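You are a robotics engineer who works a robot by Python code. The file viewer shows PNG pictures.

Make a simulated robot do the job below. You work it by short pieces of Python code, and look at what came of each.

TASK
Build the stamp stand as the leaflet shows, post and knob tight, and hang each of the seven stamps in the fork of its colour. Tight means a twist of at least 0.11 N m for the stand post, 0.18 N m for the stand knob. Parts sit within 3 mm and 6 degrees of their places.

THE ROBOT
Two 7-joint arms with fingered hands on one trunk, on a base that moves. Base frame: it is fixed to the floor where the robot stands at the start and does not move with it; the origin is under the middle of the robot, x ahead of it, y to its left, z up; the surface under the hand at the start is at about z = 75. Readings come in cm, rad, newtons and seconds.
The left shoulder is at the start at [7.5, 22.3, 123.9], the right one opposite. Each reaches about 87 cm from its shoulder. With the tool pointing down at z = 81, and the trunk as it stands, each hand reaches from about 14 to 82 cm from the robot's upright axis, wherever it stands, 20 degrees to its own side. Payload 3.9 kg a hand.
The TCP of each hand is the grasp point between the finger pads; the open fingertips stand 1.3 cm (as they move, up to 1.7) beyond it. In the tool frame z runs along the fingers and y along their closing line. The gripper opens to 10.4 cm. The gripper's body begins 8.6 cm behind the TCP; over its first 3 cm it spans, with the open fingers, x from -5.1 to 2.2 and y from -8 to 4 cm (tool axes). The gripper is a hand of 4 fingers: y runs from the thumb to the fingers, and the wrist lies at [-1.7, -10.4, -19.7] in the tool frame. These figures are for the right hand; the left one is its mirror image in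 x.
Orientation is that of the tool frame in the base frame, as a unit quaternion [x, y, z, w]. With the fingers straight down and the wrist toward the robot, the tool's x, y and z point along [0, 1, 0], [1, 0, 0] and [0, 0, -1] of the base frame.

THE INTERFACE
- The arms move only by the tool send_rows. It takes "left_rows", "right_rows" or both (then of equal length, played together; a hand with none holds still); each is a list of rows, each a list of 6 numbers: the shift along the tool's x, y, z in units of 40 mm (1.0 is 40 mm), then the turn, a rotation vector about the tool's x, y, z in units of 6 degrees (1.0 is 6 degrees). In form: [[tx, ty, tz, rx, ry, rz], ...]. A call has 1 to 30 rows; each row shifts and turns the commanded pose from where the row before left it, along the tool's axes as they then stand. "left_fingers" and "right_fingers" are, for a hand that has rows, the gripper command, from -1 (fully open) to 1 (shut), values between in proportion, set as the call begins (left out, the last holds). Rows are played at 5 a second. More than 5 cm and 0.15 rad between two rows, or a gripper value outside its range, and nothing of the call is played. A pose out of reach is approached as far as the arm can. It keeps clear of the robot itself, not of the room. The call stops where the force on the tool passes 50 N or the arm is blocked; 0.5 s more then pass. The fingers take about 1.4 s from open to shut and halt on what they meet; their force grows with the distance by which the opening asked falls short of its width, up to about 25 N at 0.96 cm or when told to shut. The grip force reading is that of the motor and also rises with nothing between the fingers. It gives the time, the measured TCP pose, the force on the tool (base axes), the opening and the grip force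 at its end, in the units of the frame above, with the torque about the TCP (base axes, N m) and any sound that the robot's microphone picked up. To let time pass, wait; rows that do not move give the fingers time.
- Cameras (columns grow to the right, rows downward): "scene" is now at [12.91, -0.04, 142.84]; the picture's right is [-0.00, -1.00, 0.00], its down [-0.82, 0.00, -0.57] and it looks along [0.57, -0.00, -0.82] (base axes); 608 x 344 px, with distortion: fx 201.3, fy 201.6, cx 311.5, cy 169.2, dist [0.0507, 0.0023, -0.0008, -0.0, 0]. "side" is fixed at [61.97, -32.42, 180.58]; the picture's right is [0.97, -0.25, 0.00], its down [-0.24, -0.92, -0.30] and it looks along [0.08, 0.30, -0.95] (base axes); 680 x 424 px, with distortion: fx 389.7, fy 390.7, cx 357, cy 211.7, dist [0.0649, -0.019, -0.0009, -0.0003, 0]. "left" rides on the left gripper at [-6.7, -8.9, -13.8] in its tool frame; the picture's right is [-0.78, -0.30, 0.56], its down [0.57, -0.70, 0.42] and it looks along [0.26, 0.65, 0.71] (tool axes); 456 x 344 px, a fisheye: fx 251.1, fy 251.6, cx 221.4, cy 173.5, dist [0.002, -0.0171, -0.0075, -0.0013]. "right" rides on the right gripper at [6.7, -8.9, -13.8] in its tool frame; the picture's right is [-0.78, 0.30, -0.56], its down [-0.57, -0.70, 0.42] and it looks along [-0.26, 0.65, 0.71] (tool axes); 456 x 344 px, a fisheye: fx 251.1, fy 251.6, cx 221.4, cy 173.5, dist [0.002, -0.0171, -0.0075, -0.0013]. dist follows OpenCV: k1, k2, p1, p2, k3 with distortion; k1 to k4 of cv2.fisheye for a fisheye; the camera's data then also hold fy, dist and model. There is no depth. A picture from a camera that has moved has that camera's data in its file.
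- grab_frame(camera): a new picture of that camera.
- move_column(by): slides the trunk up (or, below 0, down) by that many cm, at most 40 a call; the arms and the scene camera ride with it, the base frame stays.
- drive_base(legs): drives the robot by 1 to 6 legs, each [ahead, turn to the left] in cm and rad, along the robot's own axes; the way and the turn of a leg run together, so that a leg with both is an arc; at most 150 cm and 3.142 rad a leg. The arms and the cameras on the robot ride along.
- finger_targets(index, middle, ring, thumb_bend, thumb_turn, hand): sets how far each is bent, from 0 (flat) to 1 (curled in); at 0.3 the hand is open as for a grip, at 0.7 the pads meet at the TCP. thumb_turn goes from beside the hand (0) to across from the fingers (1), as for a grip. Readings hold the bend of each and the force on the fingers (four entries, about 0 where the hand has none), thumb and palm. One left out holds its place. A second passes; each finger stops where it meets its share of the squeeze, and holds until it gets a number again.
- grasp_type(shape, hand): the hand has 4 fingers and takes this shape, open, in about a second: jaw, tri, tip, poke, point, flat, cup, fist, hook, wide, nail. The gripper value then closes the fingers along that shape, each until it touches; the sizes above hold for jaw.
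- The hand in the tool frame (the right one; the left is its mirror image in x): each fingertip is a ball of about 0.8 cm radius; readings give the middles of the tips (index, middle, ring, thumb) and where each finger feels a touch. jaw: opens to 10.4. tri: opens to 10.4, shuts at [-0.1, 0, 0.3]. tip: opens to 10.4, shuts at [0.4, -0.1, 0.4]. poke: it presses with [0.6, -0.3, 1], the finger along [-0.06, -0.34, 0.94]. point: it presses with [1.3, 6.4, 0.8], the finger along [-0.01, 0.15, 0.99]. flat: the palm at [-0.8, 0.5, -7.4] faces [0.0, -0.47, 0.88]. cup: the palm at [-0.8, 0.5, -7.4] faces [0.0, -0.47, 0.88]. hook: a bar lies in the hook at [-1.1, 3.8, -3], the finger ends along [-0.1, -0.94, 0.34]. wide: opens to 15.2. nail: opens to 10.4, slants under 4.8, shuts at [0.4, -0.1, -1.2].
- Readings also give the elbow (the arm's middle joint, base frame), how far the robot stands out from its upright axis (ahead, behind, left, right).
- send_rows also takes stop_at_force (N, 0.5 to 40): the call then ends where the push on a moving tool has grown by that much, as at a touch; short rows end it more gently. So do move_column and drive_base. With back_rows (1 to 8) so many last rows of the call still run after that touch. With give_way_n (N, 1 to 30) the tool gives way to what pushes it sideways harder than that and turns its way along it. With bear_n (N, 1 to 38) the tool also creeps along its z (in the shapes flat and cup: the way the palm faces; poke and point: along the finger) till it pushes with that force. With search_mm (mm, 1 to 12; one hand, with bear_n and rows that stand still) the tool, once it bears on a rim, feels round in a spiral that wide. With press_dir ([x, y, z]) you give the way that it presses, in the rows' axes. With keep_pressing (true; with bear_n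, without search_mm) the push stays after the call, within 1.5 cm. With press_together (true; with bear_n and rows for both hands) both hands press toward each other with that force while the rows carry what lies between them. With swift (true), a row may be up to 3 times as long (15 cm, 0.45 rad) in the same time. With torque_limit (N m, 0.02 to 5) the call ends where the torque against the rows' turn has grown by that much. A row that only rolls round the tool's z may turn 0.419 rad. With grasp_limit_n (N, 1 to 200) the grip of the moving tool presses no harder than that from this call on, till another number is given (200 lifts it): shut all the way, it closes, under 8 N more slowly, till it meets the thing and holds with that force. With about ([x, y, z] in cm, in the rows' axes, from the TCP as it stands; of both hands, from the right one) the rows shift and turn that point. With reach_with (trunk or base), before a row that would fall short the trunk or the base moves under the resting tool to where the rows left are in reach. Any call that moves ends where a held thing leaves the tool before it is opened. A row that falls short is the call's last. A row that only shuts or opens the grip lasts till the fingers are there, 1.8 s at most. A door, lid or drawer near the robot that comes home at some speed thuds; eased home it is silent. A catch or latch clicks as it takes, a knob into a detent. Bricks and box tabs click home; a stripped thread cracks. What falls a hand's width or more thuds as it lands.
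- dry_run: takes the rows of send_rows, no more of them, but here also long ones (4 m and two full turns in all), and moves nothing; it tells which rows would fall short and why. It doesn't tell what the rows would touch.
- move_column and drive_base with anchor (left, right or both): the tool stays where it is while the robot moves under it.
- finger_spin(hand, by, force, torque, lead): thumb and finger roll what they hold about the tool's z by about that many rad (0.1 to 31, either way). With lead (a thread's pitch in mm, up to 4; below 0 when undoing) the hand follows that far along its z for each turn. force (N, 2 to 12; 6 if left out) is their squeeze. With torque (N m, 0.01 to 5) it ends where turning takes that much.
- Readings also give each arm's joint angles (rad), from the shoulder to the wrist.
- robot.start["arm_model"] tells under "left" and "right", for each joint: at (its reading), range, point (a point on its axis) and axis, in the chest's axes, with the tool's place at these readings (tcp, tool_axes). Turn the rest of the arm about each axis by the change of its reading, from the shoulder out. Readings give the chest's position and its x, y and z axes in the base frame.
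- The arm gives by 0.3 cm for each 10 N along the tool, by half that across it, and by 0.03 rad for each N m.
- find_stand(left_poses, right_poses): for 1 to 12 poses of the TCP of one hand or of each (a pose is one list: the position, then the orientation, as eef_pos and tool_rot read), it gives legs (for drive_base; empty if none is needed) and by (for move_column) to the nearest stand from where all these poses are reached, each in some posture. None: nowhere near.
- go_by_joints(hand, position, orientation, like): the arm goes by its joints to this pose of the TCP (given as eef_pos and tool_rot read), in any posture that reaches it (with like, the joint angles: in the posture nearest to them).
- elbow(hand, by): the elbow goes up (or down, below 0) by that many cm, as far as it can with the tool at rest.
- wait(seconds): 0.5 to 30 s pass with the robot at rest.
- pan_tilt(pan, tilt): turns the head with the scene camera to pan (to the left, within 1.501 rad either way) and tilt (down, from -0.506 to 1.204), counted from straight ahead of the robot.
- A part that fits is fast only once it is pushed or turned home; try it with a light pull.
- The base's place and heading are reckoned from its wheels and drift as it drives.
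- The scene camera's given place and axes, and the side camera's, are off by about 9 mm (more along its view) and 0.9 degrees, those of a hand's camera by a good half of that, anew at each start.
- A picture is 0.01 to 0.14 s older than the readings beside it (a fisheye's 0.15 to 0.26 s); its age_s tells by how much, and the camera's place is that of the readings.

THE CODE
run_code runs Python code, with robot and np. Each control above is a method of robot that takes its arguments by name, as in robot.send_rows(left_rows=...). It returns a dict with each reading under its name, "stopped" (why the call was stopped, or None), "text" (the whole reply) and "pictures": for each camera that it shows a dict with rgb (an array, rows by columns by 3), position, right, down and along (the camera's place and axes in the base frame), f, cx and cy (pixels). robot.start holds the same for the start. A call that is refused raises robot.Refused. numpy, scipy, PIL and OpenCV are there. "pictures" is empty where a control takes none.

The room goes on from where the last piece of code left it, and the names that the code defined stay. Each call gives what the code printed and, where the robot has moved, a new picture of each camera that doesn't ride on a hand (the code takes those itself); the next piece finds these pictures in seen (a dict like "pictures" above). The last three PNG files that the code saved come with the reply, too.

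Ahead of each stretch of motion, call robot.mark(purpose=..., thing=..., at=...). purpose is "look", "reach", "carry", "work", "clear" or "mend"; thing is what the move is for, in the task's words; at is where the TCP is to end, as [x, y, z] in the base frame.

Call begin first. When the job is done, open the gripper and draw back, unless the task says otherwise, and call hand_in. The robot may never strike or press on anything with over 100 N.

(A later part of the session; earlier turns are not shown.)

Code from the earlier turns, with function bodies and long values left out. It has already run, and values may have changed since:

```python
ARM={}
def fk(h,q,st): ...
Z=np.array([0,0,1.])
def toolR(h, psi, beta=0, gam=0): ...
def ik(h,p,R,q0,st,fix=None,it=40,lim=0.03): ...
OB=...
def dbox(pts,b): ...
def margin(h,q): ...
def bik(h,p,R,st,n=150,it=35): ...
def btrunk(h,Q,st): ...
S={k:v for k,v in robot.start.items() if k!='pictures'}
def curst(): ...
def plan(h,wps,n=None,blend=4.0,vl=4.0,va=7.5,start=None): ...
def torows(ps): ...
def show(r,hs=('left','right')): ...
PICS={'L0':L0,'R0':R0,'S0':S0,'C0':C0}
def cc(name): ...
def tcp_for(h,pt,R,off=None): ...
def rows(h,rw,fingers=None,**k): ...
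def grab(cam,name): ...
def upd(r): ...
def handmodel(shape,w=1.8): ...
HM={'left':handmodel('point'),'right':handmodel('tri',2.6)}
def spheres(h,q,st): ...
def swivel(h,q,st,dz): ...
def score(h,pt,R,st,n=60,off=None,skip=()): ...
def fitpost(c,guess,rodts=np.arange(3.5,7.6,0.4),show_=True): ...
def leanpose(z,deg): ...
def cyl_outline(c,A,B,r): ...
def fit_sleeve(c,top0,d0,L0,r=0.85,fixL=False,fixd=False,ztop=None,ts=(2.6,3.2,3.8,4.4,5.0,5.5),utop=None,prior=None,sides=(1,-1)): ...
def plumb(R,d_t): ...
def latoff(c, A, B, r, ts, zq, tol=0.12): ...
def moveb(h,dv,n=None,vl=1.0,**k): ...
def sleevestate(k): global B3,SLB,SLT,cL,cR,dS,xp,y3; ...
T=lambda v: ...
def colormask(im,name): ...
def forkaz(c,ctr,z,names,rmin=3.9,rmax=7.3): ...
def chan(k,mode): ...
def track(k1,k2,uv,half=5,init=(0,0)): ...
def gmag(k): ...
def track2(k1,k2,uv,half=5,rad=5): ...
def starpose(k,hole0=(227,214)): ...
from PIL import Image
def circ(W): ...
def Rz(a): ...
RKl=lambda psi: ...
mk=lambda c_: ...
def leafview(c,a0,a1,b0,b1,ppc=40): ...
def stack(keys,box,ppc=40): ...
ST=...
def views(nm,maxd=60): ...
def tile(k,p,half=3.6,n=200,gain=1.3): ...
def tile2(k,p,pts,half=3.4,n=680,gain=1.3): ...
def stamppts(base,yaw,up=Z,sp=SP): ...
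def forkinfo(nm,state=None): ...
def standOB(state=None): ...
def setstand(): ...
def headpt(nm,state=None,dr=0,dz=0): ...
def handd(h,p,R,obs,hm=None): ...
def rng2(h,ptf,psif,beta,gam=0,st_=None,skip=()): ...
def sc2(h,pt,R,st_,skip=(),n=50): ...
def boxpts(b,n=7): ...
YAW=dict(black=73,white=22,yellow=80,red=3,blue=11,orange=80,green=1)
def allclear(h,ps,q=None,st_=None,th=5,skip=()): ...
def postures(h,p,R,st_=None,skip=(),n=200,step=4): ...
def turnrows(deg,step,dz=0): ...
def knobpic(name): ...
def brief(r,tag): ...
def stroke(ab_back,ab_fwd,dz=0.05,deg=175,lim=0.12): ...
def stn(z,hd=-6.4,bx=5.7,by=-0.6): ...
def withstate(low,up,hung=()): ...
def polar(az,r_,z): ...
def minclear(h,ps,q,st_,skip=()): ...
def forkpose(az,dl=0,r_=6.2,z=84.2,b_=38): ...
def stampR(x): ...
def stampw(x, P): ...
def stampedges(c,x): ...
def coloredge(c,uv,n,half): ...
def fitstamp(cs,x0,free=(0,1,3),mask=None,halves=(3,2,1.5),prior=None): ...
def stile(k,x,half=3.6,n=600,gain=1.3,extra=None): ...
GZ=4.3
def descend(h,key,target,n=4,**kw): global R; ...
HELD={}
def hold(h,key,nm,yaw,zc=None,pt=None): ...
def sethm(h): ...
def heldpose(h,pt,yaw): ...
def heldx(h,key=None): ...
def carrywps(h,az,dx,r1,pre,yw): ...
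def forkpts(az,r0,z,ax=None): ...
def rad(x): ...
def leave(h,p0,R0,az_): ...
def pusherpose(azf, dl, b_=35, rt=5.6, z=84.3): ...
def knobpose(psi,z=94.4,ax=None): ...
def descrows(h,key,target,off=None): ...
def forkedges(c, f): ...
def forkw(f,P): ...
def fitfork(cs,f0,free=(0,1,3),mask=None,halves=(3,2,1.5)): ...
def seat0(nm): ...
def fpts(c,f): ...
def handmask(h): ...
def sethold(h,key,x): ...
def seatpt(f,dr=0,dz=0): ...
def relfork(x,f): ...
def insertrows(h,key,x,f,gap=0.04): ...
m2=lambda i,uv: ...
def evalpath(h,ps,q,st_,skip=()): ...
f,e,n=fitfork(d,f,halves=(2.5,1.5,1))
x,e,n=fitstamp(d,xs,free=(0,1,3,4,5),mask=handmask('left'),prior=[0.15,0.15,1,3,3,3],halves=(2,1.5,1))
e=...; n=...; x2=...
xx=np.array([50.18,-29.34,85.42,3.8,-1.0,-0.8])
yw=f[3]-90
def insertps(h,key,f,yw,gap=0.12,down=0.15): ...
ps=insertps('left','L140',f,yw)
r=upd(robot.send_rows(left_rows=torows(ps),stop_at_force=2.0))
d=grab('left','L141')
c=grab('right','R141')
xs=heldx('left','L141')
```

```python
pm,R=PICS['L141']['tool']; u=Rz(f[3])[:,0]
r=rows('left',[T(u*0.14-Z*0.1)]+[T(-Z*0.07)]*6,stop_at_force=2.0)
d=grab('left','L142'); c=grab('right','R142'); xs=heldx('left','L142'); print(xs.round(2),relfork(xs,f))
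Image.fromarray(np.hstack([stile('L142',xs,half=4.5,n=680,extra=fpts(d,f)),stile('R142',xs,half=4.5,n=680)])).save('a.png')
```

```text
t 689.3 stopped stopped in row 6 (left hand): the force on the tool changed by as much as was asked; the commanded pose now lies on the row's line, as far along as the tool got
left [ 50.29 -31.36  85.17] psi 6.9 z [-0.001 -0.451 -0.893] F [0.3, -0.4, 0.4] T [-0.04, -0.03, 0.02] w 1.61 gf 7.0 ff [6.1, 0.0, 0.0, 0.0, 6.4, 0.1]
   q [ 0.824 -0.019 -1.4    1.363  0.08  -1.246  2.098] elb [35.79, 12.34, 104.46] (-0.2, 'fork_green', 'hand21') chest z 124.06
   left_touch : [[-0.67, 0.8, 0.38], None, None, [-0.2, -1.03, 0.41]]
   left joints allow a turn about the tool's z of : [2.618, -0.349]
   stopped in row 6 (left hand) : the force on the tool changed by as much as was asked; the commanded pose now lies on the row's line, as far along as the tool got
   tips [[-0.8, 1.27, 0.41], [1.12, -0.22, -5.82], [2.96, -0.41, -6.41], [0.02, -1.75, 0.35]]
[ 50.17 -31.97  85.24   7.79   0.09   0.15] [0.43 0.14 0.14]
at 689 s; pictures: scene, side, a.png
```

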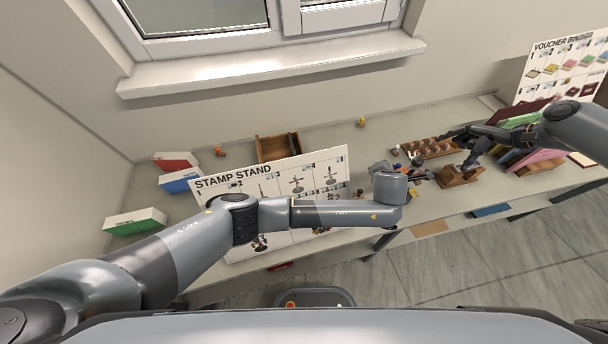

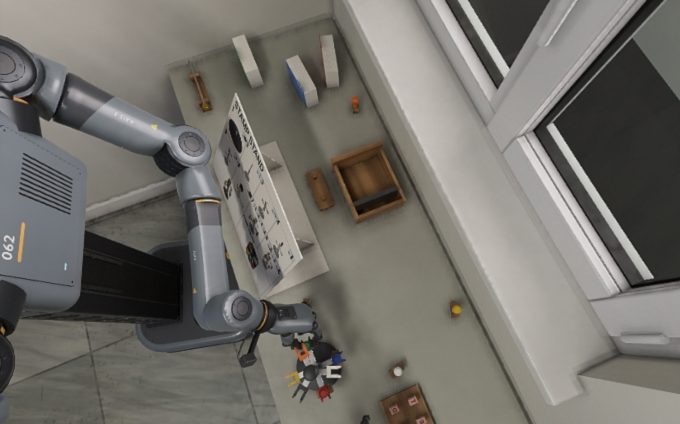

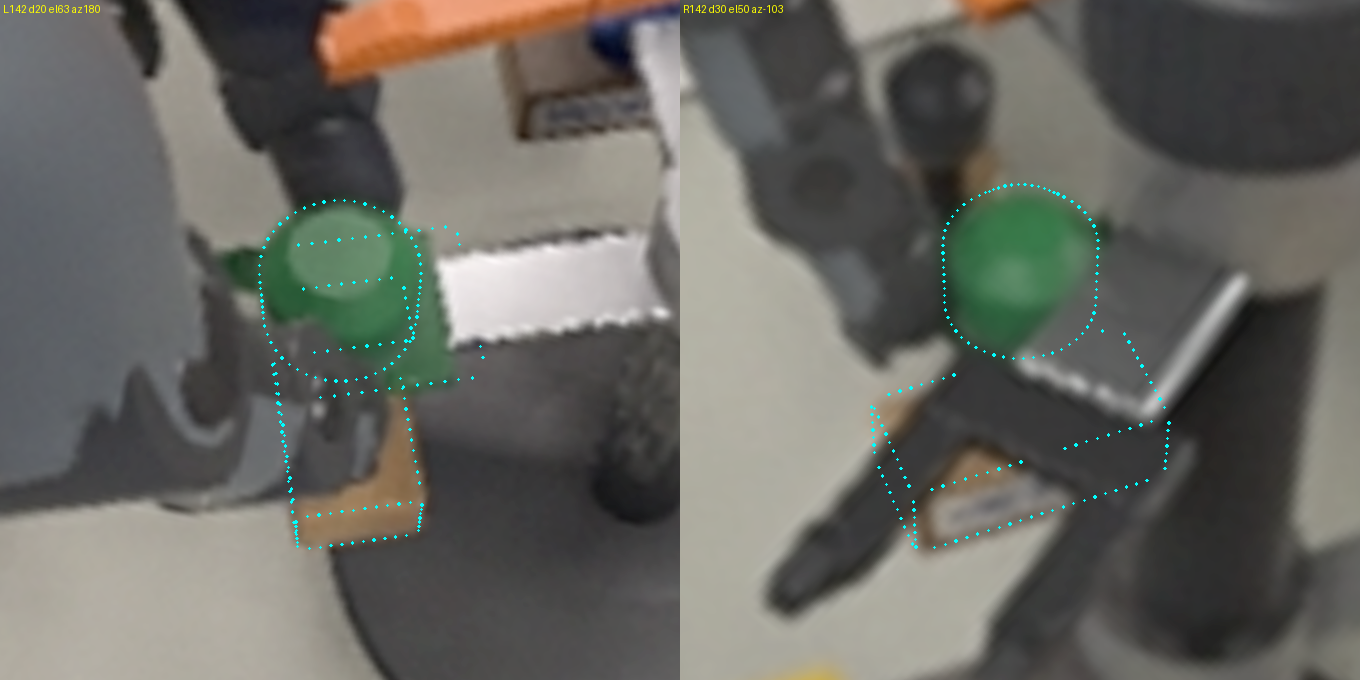

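```python
HM['left']=handmodel('tip',3.3); withstate(97.8+135,97.8+135,['red','blue','green']); st=curst()
vs=views('orange',80); print([(v[0],round(v[1]),round(v[2]),round(v[3])) for v in vs][:12])
ims=[]
for k in('R121','C97','S132','L132'):
    try:
        x,e,n=fitstamp(cc(k),np.r_[ST['orange'],75+GZ,80,0,0],halves=(2,1.5,1)); print(k,x.round(2),e,n); ims.append(stile(k,x,n=340))
    except Exception as ex: print(k,ex)
Image.fromarray(np.hstack(ims)).save('a.png')
azo=forkinfo('orange')[0]%360; print(azo)
for base_,sg in((80,-90),(-100,90)):
    for dl in(-12,0,12,25):
        for b_ in((15,25,35) if base_>0 else (-20,-30,-40)):
            print(base_+dl,b_,'pick',sc2('left',np.r_[ST['orange'],79.3],toolR('left',base_+dl,b_),st,('orange',),40),' place',sc2('left',headpt('orange',dz=0.4),toolR('left',azo+sg+dl,b_),st,('fork_orange','arm_orange'),40))
```

```text
[('R0', 74, 32, -133), ('R1', 77, 35, -133), ('L133', 47, 26, 173), ('L134', 45, 22, 174), ('L137', 45, 22, 174), ('L138', 45, 22, 174)]
R121 [78.07 30.97 79.3  67.54  0.    0.  ] 0.10609684961329684 77
C97 [78.06 31.33 79.3  65.72  0.    0.  ] 0.221718580786318 145
S132 [78.   31.1  79.3  81.17  0.    0.  ] 0.10126653416080246 122
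L132 [77.32 31.87 79.3  57.13  0.    0.  ] 0.26755216786140396 60
112.80000000000001
68 15 pick 7.1 1.6wall/nd17 m0.56  place 6.9 2.4top/nd17 m0.25
68 25 pick 7.4 1.9wall/nd17 m0.45  place 7.4 2.7top/nd17 m0.27
68 35 pick 7.2 1.7leafl/fore m0.57  place 7.4 3.0top/nd17 m0.24
80 15 pick 7.5 2.0leafl/fore m0.52  place 7.8 3.2top/nd17 m0.26
80 25 pick 5.9 0.5leafl/fore m0.34  place 8.3 3.4top/nd17 m0.29
80 35 pick 5.6 0.1leafl/fore m0.38  place 9.2 3.7top/nd17 m0.36
92 15 pick 6.9 1.4wall/and0 m0.39  place 6.6 3.1top/nd19 m0.15
92 25 pick 4.7 1.4leafl/fore m0.13  place 7.5 3.4top/nd19 m0.21
92 35 pick 5.3 2.1bbox/and8 m0.12  place 6.9 3.6top/nd19 m0.13
105 15 pick 4.7 -0.8wall/and0 m0.36  place none
105 25 pick 4.5 2.1wall/and0 m0.04  place 5.5 2.9top/nd19 m0.06
105 35 pick 5.7 3.0leafl/fore m0.07  place 5.4 3.1top/nd19 m0.03
-112 -20 pick none  place 5.4 1.9top/nd11 m0.15
-112 -30 pick none  place 7.1 1.6leafl/and0 m0.38
-112 -40 pick none  place 5.3 -0.2leafl/and0 m0.36
-100 -20 pick none  place 7.2 1.7top/nd11 m0.36
-100 -30 pick none  place 6.2 0.7leafl/and0 m0.36
-100 -40 pick 6.3 1.8bbox/and0 m0.25  place 4.7 -0.8leafl/and0 m0.40
-88 -20 pick none  place 7.0 1.5top/nd11 m0.35
-88 -30 pick 8.2 2.7wall/nd14 m0.42  place 7.5 2.0top/nd11 m0.37
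-88 -40 pick 7.3 1.8bbox/and0 m0.63  place 7.7 2.2leafl/and0 m0.38
-75 -20 pick 6.7 1.2wall/nd13 m0.40  place 6.8 1.3top/nd11 m0.36
-75 -30 pick 7.6 2.1wall/nd13 m0.68  place 7.3 1.8top/nd11 m0.55
-75 -40 pick 7.9 2.4bbox/and0 m0.84  place 7.7 2.2top/nd11 m0.68
at 689 s; pictures: a.png
```

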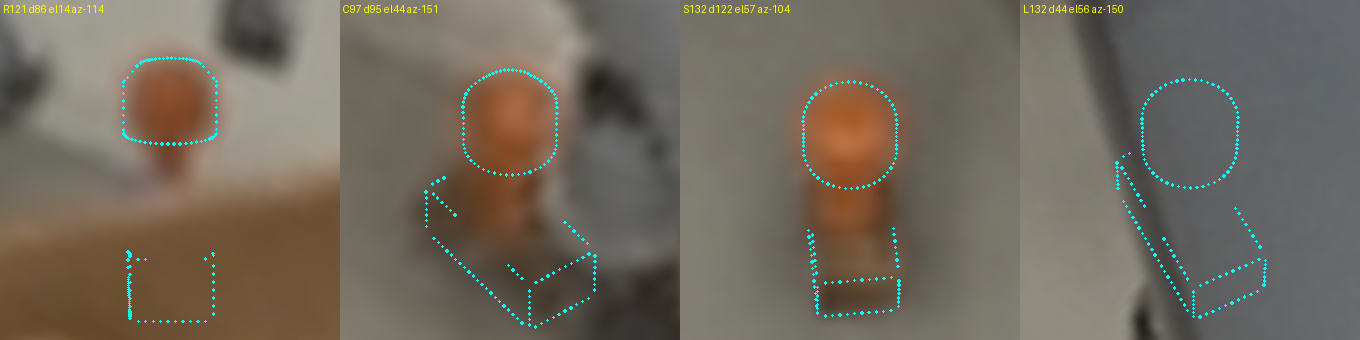

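```python
HM['right']=handmodel('tip',3.3); ST['orange']=(78.03,31.1); YAW['orange']=81; OB['orange']=(np.r_[ST['orange'],77.6],np.array([1.9,1.05,2.6]),Rz(81))
for k in('R71','R69','L139','R138'):
    print(k,fitstamp(cc(k),np.r_[ST['yellow'],75+GZ,80,0,0],halves=(3,2,1.5,1))[0].round(2))
for z in(113,110,107,104):
    st_=st[:3]+(z,); o=[]
    for psi in(-100,-92,-85,-78):
        for b_ in(30,37,44):
            s_=score('right',np.r_[ST['yellow'],79.3],toolR('right',psi,b_),st_,60,skip=('yellow',))
            if s_[1] is not None: o.append((float(s_[0]),psi,b_,s_[2][0],s_[2][1],float(s_[3])))
    print(z,sorted(o,reverse=True)[:5]); o=[]
    for psi,bs in((-99,(-20,-30)),(-88,(-15,-22,-30)),(-80,(-15,-22,-30)),(69,(15,22)),(81,(15,))):
        for b_ in bs:
            s_=score('left',np.r_[ST['orange'],79.3],toolR('left',psi,b_),st_,40,skip=('orange',))
            if s_[1] is not None: o.append((float(s_[0]),psi,b_,s_[2][0],s_[2][1],float(s_[3])))
    print('   L',sorted(o,reverse=True)[:6])
```

```text
R71 [ 87.64 -33.2   79.3   80.53   0.     0.  ]
R69 [ 87.53 -33.15  79.3   78.67   0.     0.  ]
L139 [ 88.05 -33.21  79.3   78.65   0.     0.  ]
R138 [ 87.63 -33.33  79.3   78.12   0.     0.  ]
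113 [(7.1, -78, 37, 2.8, 'fork_orange', 0.23), (6.5, -85, 44, 3.2, 'fork_orange', 0.13), (5.9, -85, 37, 4.3, 'leaflet', -0.01), (5.8, -78, 44, 3.0, 'fork_orange', 0.08), (5.1, -92, 44, 3.1, 'leaflet', -0.0)]
   L [(8.2, -88, -30, 2.7, 'wall', 0.64), (7.9, 81, 15, 2.4, 'wall', 0.41), (7.8, -80, -30, 2.3, 'wall', 0.74), (7.5, -99, -30, 2.0, 'sill', 0.61), (7.3, 69, 22, 1.8, 'wall', 0.72), (7.2, -88, -22, 1.7, 'sill', 0.63)]
110 [(8.3, -85, 37, 3.5, 'fork_orange', 0.28), (8.1, -78, 30, 4.4, 'wall', 0.21), (7.5, -78, 44, 3.2, 'leaflet', 0.23), (7.4, -78, 37, 1.9, 'fork_orange', 0.39), (6.3, -85, 44, 3.0, 'fork_orange', 0.13)]
   L [(8.2, -88, -30, 2.7, 'wall', 0.58), (7.9, 81, 15, 2.4, 'wall', 0.39), (7.9, -99, -30, 2.4, 'sill', 0.6), (7.8, -80, -30, 2.3, 'wall', 0.72), (7.5, -88, -22, 2.0, 'wall', 0.62), (7.3, 69, 22, 1.8, 'wall', 0.61)]
107 [(8.9, -78, 37, 3.7, 'top', 0.32), (8.3, -92, 37, 5.0, 'fork_orange', 0.23), (8.1, -78, 44, 2.8, 'leaflet', 0.33), (7.8, -85, 37, 2.3, 'fork_orange', 0.4), (7.3, -85, 44, 2.9, 'leaflet', 0.24)]
   L [(8.2, -88, -30, 2.7, 'wall', 0.57), (8.2, -99, -30, 2.7, 'sill', 0.59), (7.9, 81, 15, 2.4, 'wall', 0.38), (7.8, -80, -30, 2.3, 'wall', 0.95), (7.5, -88, -22, 2.0, 'wall', 0.48), (7.3, 69, 22, 1.8, 'wall', 0.55)]
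104 [(9.5, -78, 30, 4.3, 'top', 0.47), (9.5, -92, 37, 4.0, 'fork_orange', 0.35), (9.2, -85, 30, 4.3, 'wall', 0.32), (8.6, -78, 37, 3.3, 'top', 0.33), (8.0, -78, 44, 2.5, 'black', 0.42)]
   L [(8.3, -99, -30, 2.8, 'rbox', 0.51), (8.2, -88, -30, 2.7, 'wall', 0.72), (7.9, 81, 15, 2.4, 'wall', 0.35), (7.8, -80, -30, 2.3, 'wall', 0.69), (7.5, -88, -22, 2.0, 'wall', 0.38), (7.3, 69, 22, 1.8, 'wall', 0.5)]
at 689 s; pictures: none, as the robot has not moved
```

```python
ST['yellow']=(87.6,-33.25); YAW['yellow']=79.5; OB['yellow']=(np.r_[ST['yellow'],77.6],np.array([1.9,1.05,2.6]),Rz(79.5))
def swivels(h,p,R_,st_,skip=(),n=150):
    Q=bik(h,p,R_,st_,n); Q=Q[Q[:,5]<0]; o=[]
    for q in Q:
        S_,N_=spheres(h,q,st_); dd={k:(dbox(S_[:,:3],b)-S_[:,3]).min() for k,b in OB.items() if k not in skip}; k=min(dd,key=dd.get)
        o.append((round(float(dd[k]),1),k,margin(h,q),round(float(q[3]),2),fk(h,q,st_)[2][3].round(0),q.round(2),round(float(btrunk(h,q[None],st_)[0]),1)))
    return o
for z in(107,104):
    st_=st[:3]+(z,)
    for psi in(-100,-94,-88):
        for b_,g_ in((32,0),(37,0),(37,-5)):
            R_=toolR('right',psi,b_,g_); o=[x for x in swivels('right',tcp_for('right',np.r_[ST['yellow'],79.35],R_),R_,st_,('yellow','table','wall')) if x[2][0]>0.15 and x[3]>0.45 and x[6]>1]
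            print(z,psi,b_,g_,max(o,key=lambda x:x[0]) if o else None)
```

```text
107 -100 32 0 None
107 -100 37 0 None
107 -100 37 -5 None
107 -94 32 0 None
107 -94 37 0 (3.7, 'leaflet', (0.38, 7), 0.47, array([ 41., -25., 102.]), array([ 1.43,  0.27, -2.01,  0.47,  1.19, -1.03,  2.62]), 13.6)
107 -94 37 -5 (5.3, 'fork_orange', (0.34, 7), 0.67, array([ 40., -28., 104.]), array([ 1.45,  0.42, -1.93,  0.67,  1.12, -0.99,  2.66]), 15.0)
107 -88 32 0 (4.5, 'leaflet', (0.47, 4), 0.51, array([ 41., -26., 104.]), array([ 1.45,  0.31, -2.03,  0.51,  1.28, -0.99,  2.46]), 14.0)
107 -88 37 0 (3.5, 'fork_orange', (0.39, 7), 0.69, array([ 40., -29., 103.]), array([ 1.37,  0.44, -1.76,  0.69,  0.89, -1.04,  2.62]), 15.2)
107 -88 37 -5 (6.5, 'leaflet', (0.21, 3), 0.83, array([ 41., -28., 109.]), array([ 1.61,  0.43, -2.36,  0.83,  1.4 , -0.76,  2.74]), 15.1)
104 -100 32 0 None
104 -100 37 0 None
104 -100 37 -5 (4.6, 'leaflet', (0.35, 7), 0.58, array([ 41., -26., 102.]), array([ 1.48,  0.35, -1.92,  0.58,  1.2 , -1.09,  2.65]), 14.4)
104 -94 32 0 None
104 -94 37 0 (4.3, 'leaflet', (0.31, 7), 0.67, array([ 41., -26., 104.]), array([ 1.56,  0.36, -2.17,  0.67,  1.33, -1.03,  2.69]), 14.4)
104 -94 37 -5 (3.9, 'fork_orange', (0.36, 7), 0.76, array([ 40., -30., 103.]), array([ 1.47,  0.49, -1.84,  0.76,  1.06, -1.06,  2.64]), 15.6)
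104 -88 32 0 (4.0, 'fork_orange', (0.55, 7), 0.63, array([ 41., -28., 102.]), array([ 1.45,  0.41, -1.79,  0.63,  1.06, -1.09,  2.45]), 14.9)
104 -88 37 0 (2.9, 'fork_orange', (0.38, 7), 0.8, array([ 40., -31., 102.]), array([ 1.44,  0.5 , -1.78,  0.8 ,  0.93, -1.07,  2.62]), 15.8)
104 -88 37 -5 (2.9, 'fork_orange', (0.53, 4), 0.56, array([ 38., -25.,  93.]), array([ 1.09,  0.15, -0.24,  0.56, -0.28, -1.11,  2.06]), 12.5)
at 689 s; pictures: none, as the robot has not moved
```

```python
azy=forkinfo('yellow')[0]; print(azy)
for z in(111,108):
    st_=st[:3]+(z,)
    for psi in(-100,-94,-88):
        for b_,g_ in((32,-8),(36,-8)):
            R_=toolR('right',psi,b_,g_); o=[x for x in swivels('right',tcp_for('right',np.r_[ST['yellow'],79.35],R_),R_,st_,('yellow','table','wall')) if x[2][0]>0.2 and x[3]>0.5 and x[6]>1]
            print(z,psi,b_,g_,max(o,key=lambda x:x[0]) if o else None)
for z in(124,116,108):
    st_=st[:3]+(z,); R_=toolR('right',azy+90+8,36,-8); print('place z',z); postures('right',tcp_for('right',headpt('yellow',dr=3,dz=0.5),R_),R_,st_,skip=('fork_yellow',),step=8,n=80)
```

```text
187.8
111 -100 32 -8 None
111 -100 36 -8 None
111 -94 32 -8 None
111 -94 36 -8 None
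111 -88 32 -8 None
111 -88 36 -8 (5.9, 'top', (0.4, 7), 0.67, array([ 40., -29., 107.]), array([ 1.41,  0.43, -2.01,  0.67,  1.18, -0.8 ,  2.6 ]), 15.1)
108 -100 32 -8 None
108 -100 36 -8 None
108 -94 32 -8 None
108 -94 36 -8 (6.4, 'fork_orange', (0.36, 7), 0.68, array([ 41., -28., 106.]), array([ 1.47,  0.42, -2.03,  0.68,  1.25, -0.91,  2.64]), 15.0)
108 -88 32 -8 (6.1, 'sill', (0.37, 3), 0.66, array([ 41., -28., 107.]), array([ 1.53,  0.4 , -2.2 ,  0.66,  1.49, -0.81,  2.46]), 14.9)
108 -88 36 -8 (2.8, 'top', (0.5, 7), 0.75, array([ 39., -31., 103.]), array([ 1.32,  0.51, -1.61,  0.75,  0.88, -0.95,  2.5 ]), 15.8)
place z 124
   [  1. -13.  98.] [-0.51 -0.37  0.51  2.27 -2.82  0.97 -2.65] (-2.4, 'trunk', 'upper') (0.03, 2)
   [ -6. -25. 100.] [-0.63  0.14  0.32  2.26 -2.83  0.93 -2.1 ] (4.2, 'fork_black', 'hand16') (0.03, 5)
   [ -3. -18.  98.] [-0.59 -0.13  0.01  2.3  -0.16 -0.96  1.12] (2.8, 'trunk', 'upper') (0.22, 4)
   [  2. -12.  99.] [-0.52 -0.37  0.12  2.3  -0.15 -0.98  0.86] (-3.4, 'trunk', 'upper') (0.03, 2)
   [ -6. -26. 100.] [-0.64  0.2  -0.09  2.29 -0.17 -0.93  1.47] (4.2, 'fork_black', 'hand16') (0.22, 4)
   [ -6. -42. 108.] [-0.66  0.83 -0.25  2.28 -0.23 -0.91  2.17] (4.2, 'fork_black', 'hand16') (0.24, 4)
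   [  4. -52. 121.] [-0.4   1.53 -0.65  2.28 -0.3  -0.92  2.94] (4.2, 'fork_black', 'hand16') (0.06, 7)
   [  5. -52. 122.] [-0.36  1.56 -0.7   2.28 -0.3  -0.92  2.97] (4.2, 'fork_black', 'hand16') (0.03, 7)
   [ 13. -52. 128.] [ 0.83  1.73 -2.01  2.3  -0.4  -0.95 -2.94] (4.2, 'fork_black', 'hand16') (0.06, 7)
place z 116
   [ -5. -27.  91.] [-0.57  0.18  0.43  2.45 -2.76  1.19 -2.07] (4.2, 'fork_black', 'hand16') (0.07, 4)
   [ -5. -29.  92.] [-0.58  0.24  0.42  2.44 -2.75  1.18 -2.02] (4.2, 'fork_black', 'hand16') (0.07, 4)
   [ -7. -42. 101.] [-0.68  0.82  0.36  2.42 -2.68  1.08 -1.48] (4.2, 'fork_black', 'hand16') (0.09, 4)
   [ -2. -50. 114.] [-0.79  1.37  0.35  2.41 -2.66  0.97 -0.93] (4.2, 'fork_black', 'hand16') (0.1, 4)
   [  1. -51. 118.] [-0.86  1.57  0.39  2.41 -2.66  0.93 -0.73] (4.2, 'fork_black', 'hand16') (0.11, 4)
   [ 10. -50. 127.] [-0.07  2.03 -0.46  2.47 -2.72  0.86 -0.26] (4.2, 'fork_black', 'hand16') (0.04, 4)
   [ 20. -43. 135.] [-0.68  2.54  0.08  2.45 -2.83  0.83  0.34] (4.2, 'fork_black', 'hand16') (0.03, 2)
   [  3. -51. 121.] [-1.01  1.71  0.08  2.47 -0.11 -0.91  2.93] (4.2, 'fork_black', 'hand16') (0.05, 4)
place z 108
   [ -4. -49. 105.] [-0.87  1.27  0.71  2.48 -2.36  1.09 -1.16] (4.2, 'fork_black', 'hand16') (0.03, 4)
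at 689 s; pictures: none, as the robot has not moved
```

```python
DZ=16.0; stH=st; stL=st[:3]+(st[3]-DZ,)
def colclear(h,q,skip=(),th=4):
    out={}
    for z in np.linspace(stH[3],stL[3],9):
        S_,N_=spheres(h,q,stH[:3]+(z,))
        for k,b in OB.items():
            if k in skip: continue
            d_=dbox(S_[:,:3],b)-S_[:,3]; j=d_.argmin(); out[k]=min(out.get(k,(99,)),(round(float(d_[j]),1),N_[j],round(z)))
    print('  column',{k:v for k,v in sorted(out.items(),key=lambda o:o[1][0]) if v[0]<th})
pl0,Rl0=PICS['L142']['tool']; az=97.8
head=plan('left',leave('left',pl0,Rl0,az),vl=2.0,va=5,blend=2,start=(pl0,Rl0))[:-1]
for psi,b_,off in((75,17,(-6,0,3.6)),(68,20,(-6,0,3.6))):
    RO=toolR('left',psi,b_); pO=tcp_for('left',np.r_[ST['orange'],75+GZ],RO); ph=pO+np.array(off)+Z*DZ
    w1=[(np.array([54,-26.5,98.5]),Rl0),(np.array([64,-20,101]),toolR('left',10,26)),(np.array([68,4,101]),toolR('left',35,22)),(ph,RO)]
    ps1=head+plan('left',w1,vl=3.8,va=7,blend=3.5,start=head[-1])[1:]; print(psi,b_); q1=allclear('left',ps1,th=3.5,skip=('head_green','fork_green','block_green'))
    for dz in(0,-6):
        q=swivel('left',q1,stH,dz) if dz else q1; print(' dz',dz); colclear('left',q)
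        q=allclear('left',plan('left',[(pO+Z*3.3,RO),(pO,RO)],start=(ph-Z*DZ,RO),vl=1.2),q=q,st_=stL,th=4,skip=('orange','table'))
```

```text
75 17
left rows 25 err 0.0 margin (0.27, 6) q [ 0.51  0.96 -0.53  1.79  0.38 -1.74  2.05] elb [ 32.  40. 111.] {'fork_orange': (2.0, 'hand18', 0), 'leaflet': (2.8, 'hand5', 6)}
 dz 0
  column {'leaflet': (-1.4, 'fore', 114), 'bbox': (1.9, 'hand13', 108), 'sill': (3.6, 'hand16', 124)}
left rows 9 err 0.0 margin (0.28, 6) q [ 0.66  0.85 -0.65  1.46  0.35 -1.58  2.01] elb [36. 37. 94.] {'leaflet': (1.0, 'fore', 0), 'bbox': (2.0, 'hand13', 0), 'wall': (2.1, 'hand17', 6), 'rbox': (3.4, 'hand13', 7)}
 dz -6
  column {'leaflet': (-3.4, 'fore', 116), 'bbox': (1.9, 'hand13', 108), 'sill': (3.6, 'hand16', 124)}
left rows 9 err 0.0 margin (0.22, 6) q [ 0.58  0.61 -0.37  1.4   0.07 -1.61  1.81] elb [35. 32. 90.] {'leaflet': (0.5, 'fore', 0), 'bbox': (2.0, 'hand13', 0), 'wall': (2.1, 'hand17', 6), 'rbox': (3.4, 'hand13', 7)}
68 20
left rows 25 err 0.0 margin (0.38, 6) q [ 0.43  1.02 -0.5   1.85  0.38 -1.6   2.  ] elb [ 30.  42. 111.] {'fork_orange': (2.0, 'hand18', 0), 'leaflet': (2.8, 'hand5', 6), 'sill': (3.3, 'hand16', 24)}
 dz 0
  column {'leaflet': (-1.2, 'fore', 114), 'bbox': (1.6, 'hand13', 108), 'sill': (3.3, 'hand16', 124)}
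left rows 9 err 0.0 margin (0.41, 6) q [ 0.59  0.9  -0.62  1.54  0.35 -1.46  1.96] elb [34. 39. 94.] {'leaflet': (0.9, 'fore', 0), 'wall': (1.7, 'hand17', 6), 'bbox': (1.8, 'hand13', 0), 'rbox': (2.8, 'hand13', 7)}
 dz -6
  column {'leaflet': (-2.8, 'fore', 116), 'bbox': (1.6, 'hand13', 108), 'sill': (3.3, 'hand16', 124)}
left rows 9 err 0.0 margin (0.35, 6) q [ 0.51  0.67 -0.37  1.49  0.12 -1.5   1.76] elb [33. 35. 90.] {'leaflet': (0.7, 'fore', 0), 'wall': (1.7, 'hand17', 6), 'bbox': (1.8, 'hand13', 0), 'rbox': (2.8, 'hand13', 7)}
at 689 s; pictures: none, as the robot has not moved
```

```python
for psi,b_,g_ in((70,12,0),(76,12,0),(70,16,-4),(76,16,-4)):
    RO=toolR('left',psi,b_,g_); pO=tcp_for('left',np.r_[ST['orange'],75+GZ],RO); print(psi,b_,g_,handd('left',pO,RO,{k:b for k,b in OB.items() if k not in('orange','table')}))
    o=[x for x in swivels('left',pO,RO,stH,('orange','table','wall'),120) if x[2][0]>0.1]; o.sort(key=lambda x:x[4][2]); last=0
    for x in o:
        if x[4][2]>=last+3: print('   ',x[:6]); last=x[4][2]
```

```text
70 12 0 (1.6, 'wall', 17)
    (-4.0, 'leaflet', (0.43, 2), 0.85, array([ 35.,  18., 102.]), array([ 0.63,  0.03,  0.37,  0.85, -0.74, -1.08,  1.47]))
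    (-3.5, 'leaflet', (0.24, 2), 0.81, array([ 37.,  13., 105.]), array([ 0.81, -0.16,  0.96,  0.81, -1.21, -0.9 ,  1.34]))
    (-0.9, 'leaflet', (0.77, 6), 1.07, array([ 36.,  33., 108.]), array([ 0.67,  0.7 , -0.89,  1.07,  0.33, -1.23,  2.05]))
    (0.9, 'leaflet', (0.8, 7), 1.12, array([ 38.,  35., 111.]), array([ 0.81,  0.82, -1.23,  1.12,  0.55, -1.17,  2.2 ]))
    (2.3, 'leaflet', (0.7, 7), 1.15, array([ 39.,  35., 114.]), array([ 0.93,  0.87, -1.46,  1.15,  0.68, -1.12,  2.3 ]))
    (3.0, 'rbox', (0.52, 7), 1.19, array([ 42.,  33., 119.]), array([ 1.2 ,  0.87, -1.94,  1.19,  0.93, -0.96,  2.48]))
76 12 0 (2.0, 'wall', 17)
    (-4.3, 'leaflet', (0.46, 2), 0.79, array([ 36.,  19., 103.]), array([ 0.65,  0.06,  0.29,  0.79, -0.72, -1.15,  1.61]))
    (-3.6, 'leaflet', (0.24, 2), 0.74, array([ 38.,  13., 106.]), array([ 0.88, -0.16,  1.09,  0.74, -1.38, -0.92,  1.48]))
    (-0.7, 'leaflet', (0.73, 6), 1.03, array([ 38.,  33., 109.]), array([ 0.74,  0.7 , -1.01,  1.03,  0.42, -1.28,  2.17]))
    (1.1, 'leaflet', (0.7, 7), 1.08, array([ 39.,  34., 112.]), array([ 0.88,  0.8 , -1.32,  1.08,  0.63, -1.22,  2.3 ]))
    (2.7, 'leaflet', (0.61, 7), 1.11, array([ 41.,  34., 115.]), array([ 1.  ,  0.84, -1.56,  1.11,  0.78, -1.15,  2.4 ]))
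    (3.5, 'rbox', (0.47, 7), 1.14, array([ 43.,  32., 119.]), array([ 1.22,  0.83, -1.96,  1.14,  1.01, -1.01,  2.53]))
    (3.5, 'rbox', (0.3, 3), 1.16, array([ 44.,  29., 122.]), array([ 1.38,  0.76, -2.27,  1.16,  1.2 , -0.88,  2.61]))
70 16 -4 (1.6, 'wall', 17)
    (-3.8, 'leaflet', (0.66, 2), 0.99, array([ 33.,  24., 101.]), array([ 0.51,  0.26, -0.05,  0.99, -0.27, -1.16,  1.6 ]))
    (-1.4, 'leaflet', (0.82, 6), 1.08, array([ 34.,  32., 104.]), array([ 0.53,  0.58, -0.56,  1.08,  0.14, -1.19,  1.89]))
    (-3.0, 'leaflet', (0.19, 2), 0.87, array([ 38.,  11., 107.]), array([ 0.93, -0.21,  1.27,  0.87, -1.27, -0.78,  1.18]))
    (1.1, 'leaflet', (0.84, 7), 1.16, array([ 36.,  36., 110.]), array([ 0.7 ,  0.83, -1.06,  1.16,  0.48, -1.12,  2.16]))
    (2.0, 'leaflet', (0.73, 7), 1.19, array([ 38.,  36., 113.]), array([ 0.83,  0.9 , -1.3 ,  1.19,  0.61, -1.06,  2.27]))
    (2.7, 'rbox', (0.57, 7), 1.23, array([ 40.,  36., 117.]), array([ 1.05,  0.95, -1.69,  1.23,  0.79, -0.95,  2.44]))
76 16 -4 (2.0, 'wall', 17)
    (-4.1, 'leaflet', (0.67, 2), 0.95, array([ 34.,  24., 102.]), array([ 0.54,  0.27, -0.1 ,  0.95, -0.28, -1.21,  1.73]))
    (-3.4, 'leaflet', (0.23, 2), 0.84, array([ 37.,  13., 105.]), array([ 0.84, -0.17,  1.03,  0.84, -1.19, -0.9 ,  1.39]))
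    (-0.1, 'leaflet', (0.8, 6), 1.11, array([ 36.,  34., 109.]), array([ 0.68,  0.75, -0.96,  1.11,  0.42, -1.21,  2.19]))
    (1.4, 'leaflet', (0.69, 7), 1.15, array([ 38.,  35., 112.]), array([ 0.8 ,  0.84, -1.22,  1.15,  0.58, -1.15,  2.31]))
    (3.2, 'rbox', (0.5, 7), 1.2, array([ 41.,  35., 117.]), array([ 1.07,  0.91, -1.71,  1.2 ,  0.84, -1.01,  2.5 ]))
    (3.2, 'rbox', (0.41, 7), 1.21, array([ 42.,  34., 120.]), array([ 1.21,  0.9 , -1.96,  1.21,  0.96, -0.92,  2.59]))
at 689 s; pictures: none, as the robot has not moved
```

```python
for k,b in OB.items(): print(k,np.round(b[0],1),np.round(b[1],1),'yaw %.0f'%np.degrees(np.arctan2(b[2][1,0],b[2][0,0])))
for h in ('left','right'): print(h,np.round(ARM[h]['rng'],2).tolist())
print(curst(),stH,stL)
c=grab('scene','Sx'); c2=grab('side','Cx')
Image.fromarray(PICS['Sx']['rgb']).resize((1216,688),Image.BICUBIC).save('a.png')
Image.fromarray(PICS['Cx']['rgb']).resize((1360,848),Image.BICUBIC).save('b.png')
```

```text
leaflet [42.8  3.6 88.1] [21.  16.   0.3] yaw -81
drawer [75.3  5.4 78.6] [7.6 9.  3.6] yaw 9
gbox [49.8 52.6 78.8] [2.1 6.8 3.8] yaw 7
bbox [64.4 41.6 78.8] [2.1 6.4 3.8] yaw 13
rbox [74.3 46.3 78.8] [2.1 6.5 3.8] yaw -10
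wall [ 97.8   0.  100. ] [ 10. 200. 100.] yaw 9
sill [ 87.8   0.  106.3] [ 5.2 52.   1.8] yaw 9
table [ 60. -20.  73.] [27.5 90.   2. ] yaw 9
tray [ 68. -54.  77.] [6.  8.  2.5] yaw 9
cradle [ 54. -60.  80.] [4. 7. 6.] yaw 9
cards [ 64. -90.  85.] [13. 14. 12.] yaw 9
lwall [ 40.  71. 100.] [100.  10. 100.] yaw 9
black [ 50.8 -22.8  77.6] [1.9 1.  2.6] yaw 73
finL [46.7 16.7 84.4] [ 3.  10.4  0.2] yaw -171
finR [50.6 -8.3 84.4] [ 3.  10.4  0.2] yaw -171
plate [ 50.9 -37.4  75.4] [5.2 5.2 0.6] yaw 0
white [ 69.1 -43.3  77.6] [1.9 1.  2.6] yaw 22
yellow [ 87.6 -33.2  77.6] [1.9 1.  2.6] yaw 80
orange [78.  31.1 77.6] [1.9 1.  2.6] yaw 81
post [ 50.9 -37.4  84.5] [0.9 0.9 9. ] yaw 0
top [ 50.9 -37.4  93.6] [1.3 1.3 1.8] yaw 0
fork_yellow [ 45.4 -38.2  84.1] [1.5 1.  0.2] yaw -172
arm_yellow [ 48.9 -37.7  84.1] [2.  0.6 0.2] yaw -172
fork_red [ 51.7 -42.9  84.1] [1.5 1.  0.2] yaw -82
arm_red [ 51.2 -39.4  84.1] [2.  0.6 0.2] yaw -82
head_red [ 51.6 -42.6  85.1] [1.  1.  0.8] yaw -82
block_red [ 51.6 -42.6  81.5] [0.9 1.9 0.7] yaw -82
fork_blue [ 56.5 -36.6  84.1] [1.5 1.  0.2] yaw 8
arm_blue [ 53.  -37.1  84.1] [2.  0.6 0.2] yaw 8
head_blue [ 56.1 -36.7  85.1] [1.  1.  0.8] yaw 8
block_blue [ 56.1 -36.7  81.5] [0.9 1.9 0.7] yaw 8
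fork_green [ 50.2 -31.9  84.1] [1.5 1.  0.2] yaw 98
arm_green [ 50.7 -35.4  84.1] [2.  0.6 0.2] yaw 98
head_green [ 50.2 -32.2  85.1] [1.  1.  0.8] yaw 98
block_green [ 50.2 -32.2  81.5] [0.9 1.9 0.7] yaw 98
fork_black [ 48.2 -41.   92. ] [1.5 1.  0.2] yaw -127
arm_black [ 50.  -38.6  92. ] [1.5 0.6 0.2] yaw -127
fork_white [ 55.4 -38.   92. ] [1.5 1.  0.2] yaw -7
arm_white [ 52.4 -37.6  92. ] [1.5 0.6 0.2] yaw -7
fork_orange [ 49.2 -33.2  92. ] [1.5 1.  0.2] yaw 113
arm_orange [ 50.3 -36.   92. ] [1.5 0.6 0.2] yaw 113
left [[-1.15, 2.97], [-0.4, 2.57], [-2.57, 2.57], [0.03, 2.51], [-2.86, 2.86], [-2.01, 2.01], [-3.0, 3.0]]
right [[-1.15, 2.97], [-0.4, 2.57], [-2.57, 2.57], [0.03, 2.51], [-2.86, 2.86], [-2.01, 2.01], [-3.0, 3.0]]
(5.61, -0.59, np.float64(-0.11103270431472546), 124.06) (5.61, -0.59, np.float64(-0.11103270431472546), 124.06) (5.61, -0.59, np.float64(-0.11103270431472546), 108.06)
at 689 s; pictures: a.png, b.png
```

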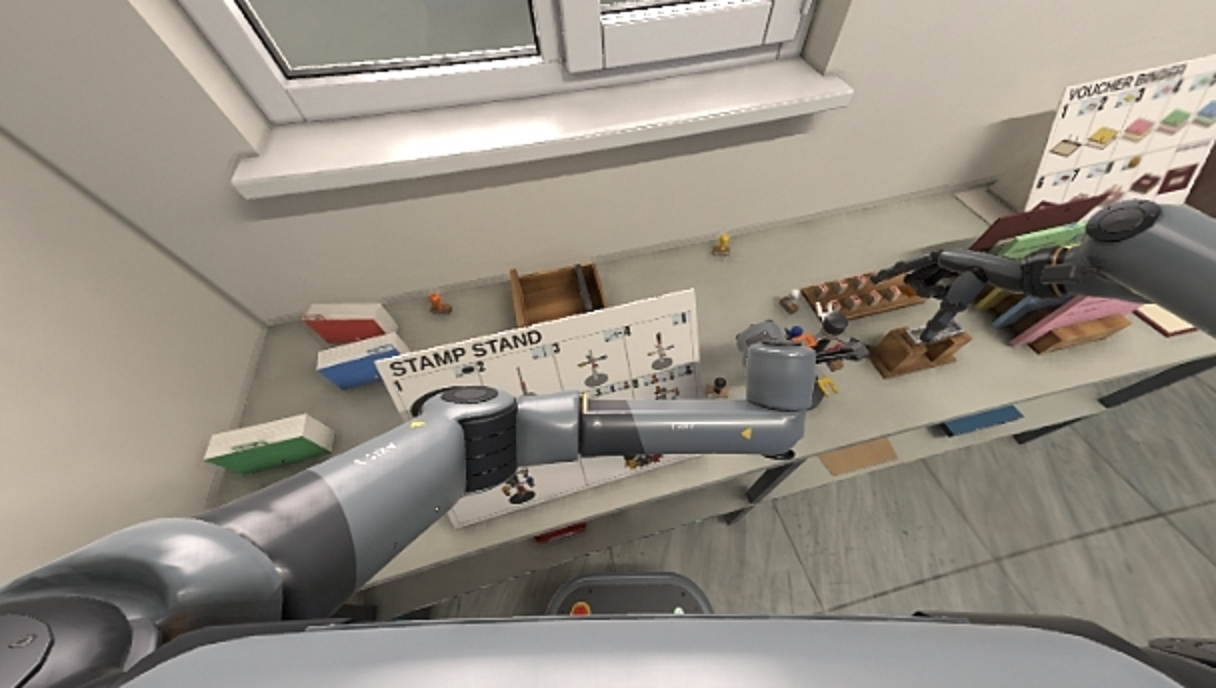

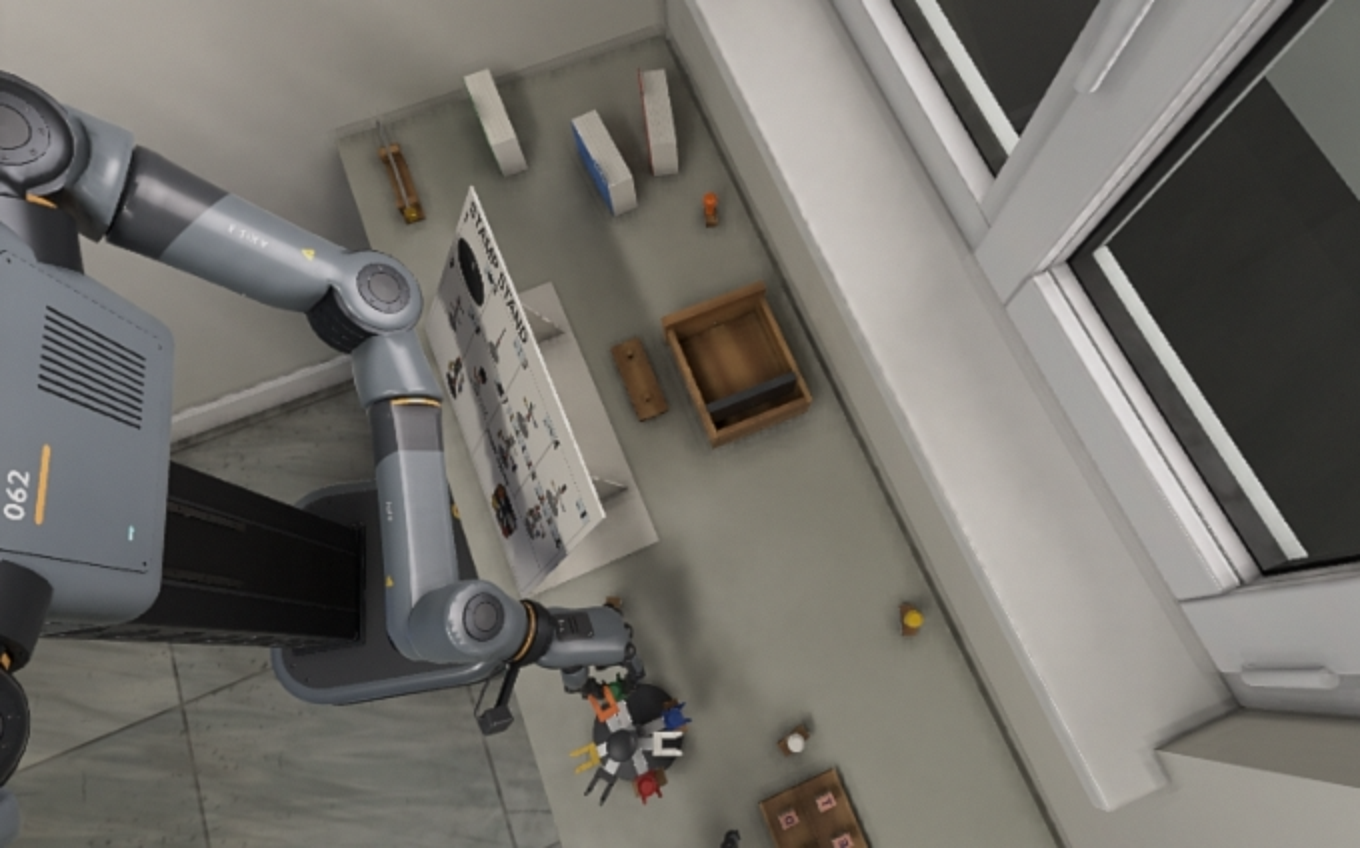

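```python
print({k:S[k] for k in S if 'stand' in k or 'out' in k or 'base' in k})
RY=toolR('right',-92,36,-8); tY=np.array([87.6,-33.25,75+GZ]); pY=tcp_for('right',tY,RY)
print(HM['right'].shape, HELD.keys())
HM['right']=handmodel('tip',1.8)
print('postures at grasp, trunk low'); postures('right',pY,RY,stL,skip=('yellow','table'))
for zt_ in (112,116,120):
    print('trunk',zt_); postures('right',pY,RY,stH[:3]+(zt_,),skip=('yellow','table'),step=6)
```

```text
{'stands out': [59.9, 24.3, 29.2, 61.9], "left joints allow a turn about the tool's z of": [2.618, -0.349], "right joints allow a turn about the tool's z of": [2.967, -1.047]}
(20, 4) dict_keys(['left'])
postures at grasp, trunk low
   [ 39. -25.  98.] [ 1.11  0.09  0.51  0.62  2.41  1.03 -1.44] (2.3, 'fork_orange', 'fore') (0.45, 5)
   [ 39. -26.  98.] [ 1.11  0.13  0.38  0.59  2.52  1.05 -1.4 ] (1.8, 'fork_orange', 'fore') (0.35, 5)
   [ 39. -27.  99.] [ 1.12  0.19  0.21  0.54  2.67  1.06 -1.34] (1.4, 'fork_orange', 'fore') (0.2, 5)
   [ 39. -19. 100.] [ 1.29 -0.14  1.34  0.73  1.75  0.82 -1.64] (0.8, 'leaflet', 'fore') (0.26, 2)
   [ 40. -18. 103.] [ 1.44 -0.14  1.75  0.74  1.4   0.7  -1.64] (1.0, 'leaflet', 'fore') (0.26, 2)
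   [ 41. -27. 105.] [ 1.35  0.35 -0.99  0.21 -2.53  0.93 -1.11] (5.1, 'top', 'fore') (0.18, 4)
   [ 41. -25. 105.] [ 1.41  0.31 -1.54  0.12 -1.99  0.87 -1.12] (5.1, 'wall', 'hand17') (0.08, 4)
   [ 41. -21. 107.] [ 1.61  0.02  2.35  0.6   0.67  0.59 -1.41] (3.6, 'leaflet', 'fore') (0.22, 3)
   [ 41. -23. 108.] [ 1.62  0.09  2.54  0.51  0.38  0.61 -1.3 ] (5.0, 'leaflet', 'fore') (0.03, 3)
   [ 39. -29. 100.] [ 1.21  0.38 -1.22  0.58  0.58 -1.05  2.4 ] (1.6, 'fork_orange', 'fore') (0.55, 4)
   [ 40. -23. 100.] [ 1.19  0.09 -0.12  0.26 -0.39 -0.96  2.15] (2.0, 'leaflet', 'fore') (0.22, 4)
   [ 40. -30. 102.] [ 1.3   0.44 -1.53  0.65  0.82 -1.01  2.5 ] (3.0, 'fork_orange', 'fore') (0.5, 7)
   [ 40. -21. 102.] [ 1.44 -0.04  2.38  0.3  -2.83 -0.72  2.16] (-1.2, 'leaflet', 'fore') (0.03, 5)
   [ 40. -23. 102.] [ 1.28  0.03  0.65  0.12 -1.13 -0.87  2.15] (0.7, 'leaflet', 'fore') (0.08, 4)
   [ 41. -26. 109.] [ 1.62  0.32 -2.54  0.73  1.7  -0.71  2.67] (4.8, 'leaflet', 'fore') (0.03, 3)
trunk 112
   [ 40. -22. 105.] [ 1.3  -0.02  1.43  0.49  1.55  0.75 -1.45] (3.8, 'leaflet', 'fore') (0.38, 2)
   [ 40. -24. 107.] [ 1.39  0.06  1.86  0.35  1.06  0.7  -1.33] (5.1, 'wall', 'hand17') (0.31, 4)
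   [ 40. -25. 104.] [ 1.29  0.25 -1.74  0.33  1.05 -0.86  2.45] (4.7, 'leaflet', 'fore') (0.3, 4)
   [ 40. -26. 106.] [ 1.4   0.28 -2.2   0.47  1.43 -0.79  2.57] (5.0, 'leaflet', 'fore') (0.36, 3)
trunk 116
trunk 120
at 689 s; pictures: none, as the robot has not moved
```

```python
qr0=np.array(S['right_joint angles'],float)
pre=pY+np.array([-2.5,0,5.0])
Phi=pre+16*Z
wr=[(np.array([62,-50,100.]),toolR('right',-15,30,0)),(Phi,RY)]
psr=plan('right',wr,vl=3.8,va=7.5)
q=allclear('right',psr,qr0,stH,th=7)
qq=qr0.copy()
for i,(pp,RR) in enumerate(psr[1:]):
    qq,e=ik('right',pp,RR,qq,stH); print(i,pp.round(0),qq.round(2),fk('right',qq,stH)[2][3].round(0),round(e,1))
colclear('right',q,th=8)
```

```text
right rows 14 err 0.0 margin (0.67, 7) q [ 1.08  0.51 -0.91  0.96  0.35 -1.3   2.34] elb [ 37. -33. 115.] {'sill': (3.5, 'hand17', 13)}
0 [ 55. -50.  94.] [ 0.18  1.43 -0.33  1.56  2.03 -0.81 -0.16] [ 12. -52. 120.] 0.0
1 [ 58. -50.  97.] [ 0.25  1.46 -0.38  1.59  1.95 -0.74  0.05] [ 13. -52. 121.] 0.0
2 [ 61. -50.  99.] [ 0.34  1.48 -0.46  1.62  1.83 -0.68  0.29] [ 14. -52. 122.] 0.0
3 [ 63. -49. 100.] [ 0.42  1.48 -0.56  1.66  1.63 -0.62  0.59] [ 15. -52. 122.] 0.0
4 [ 66. -47. 100.] [ 0.49  1.45 -0.66  1.7   1.37 -0.58  0.94] [ 16. -52. 122.] 0.0
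5 [ 68. -46. 100.] [ 0.53  1.39 -0.71  1.71  1.09 -0.62  1.27] [ 18. -52. 120.] 0.0
6 [ 70. -44. 100.] [ 0.57  1.29 -0.72  1.7   0.88 -0.72  1.52] [ 20. -51. 118.] 0.0
7 [ 72. -42. 100.] [ 0.62  1.18 -0.73  1.66  0.72 -0.84  1.7 ] [ 22. -49. 116.] 0.0
8 [ 74. -41. 100.] [ 0.68  1.07 -0.76  1.61  0.6  -0.96  1.85] [ 24. -48. 115.] 0.0
9 [ 77. -39. 100.] [ 0.75  0.96 -0.79  1.53  0.5  -1.07  1.98] [ 27. -45. 114.] 0.0
10 [ 79. -37. 100.] [ 0.83  0.84 -0.82  1.42  0.43 -1.17  2.09] [ 30. -43. 113.] 0.0
11 [ 81. -36. 100.] [ 0.92  0.72 -0.85  1.27  0.38 -1.24  2.2 ] [ 33. -40. 113.] 0.0
12 [ 83. -34. 100.] [ 1.02  0.58 -0.89  1.08  0.36 -1.29  2.29] [ 36. -36. 114.] 0.0
13 [ 85. -33. 100.] [ 1.08  0.51 -0.91  0.96  0.35 -1.3   2.34] [ 37. -33. 115.] 0.0
  column {'fork_orange': (0.6, 'fore', 108), 'top': (1.2, 'fore', 108), 'arm_orange': (1.9, 'fore', 108), 'post': (2.5, 'fore', 108), 'sill': (3.2, 'hand0', 112), 'arm_black': (3.7, 'fore', 108), 'arm_white': (3.9, 'fore', 108), 'fork_black': (4.3, 'fore', 108), 'yellow': (4.9, 'hand17', 108), 'fork_white': (4.9, 'fore', 108), 'head_green': (6.8, 'fore', 108), 'leaflet': (6.9, 'fore', 112), 'wall': (7.6, 'hand17', 108)}
at 689 s; pictures: none, as the robot has not moved
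```

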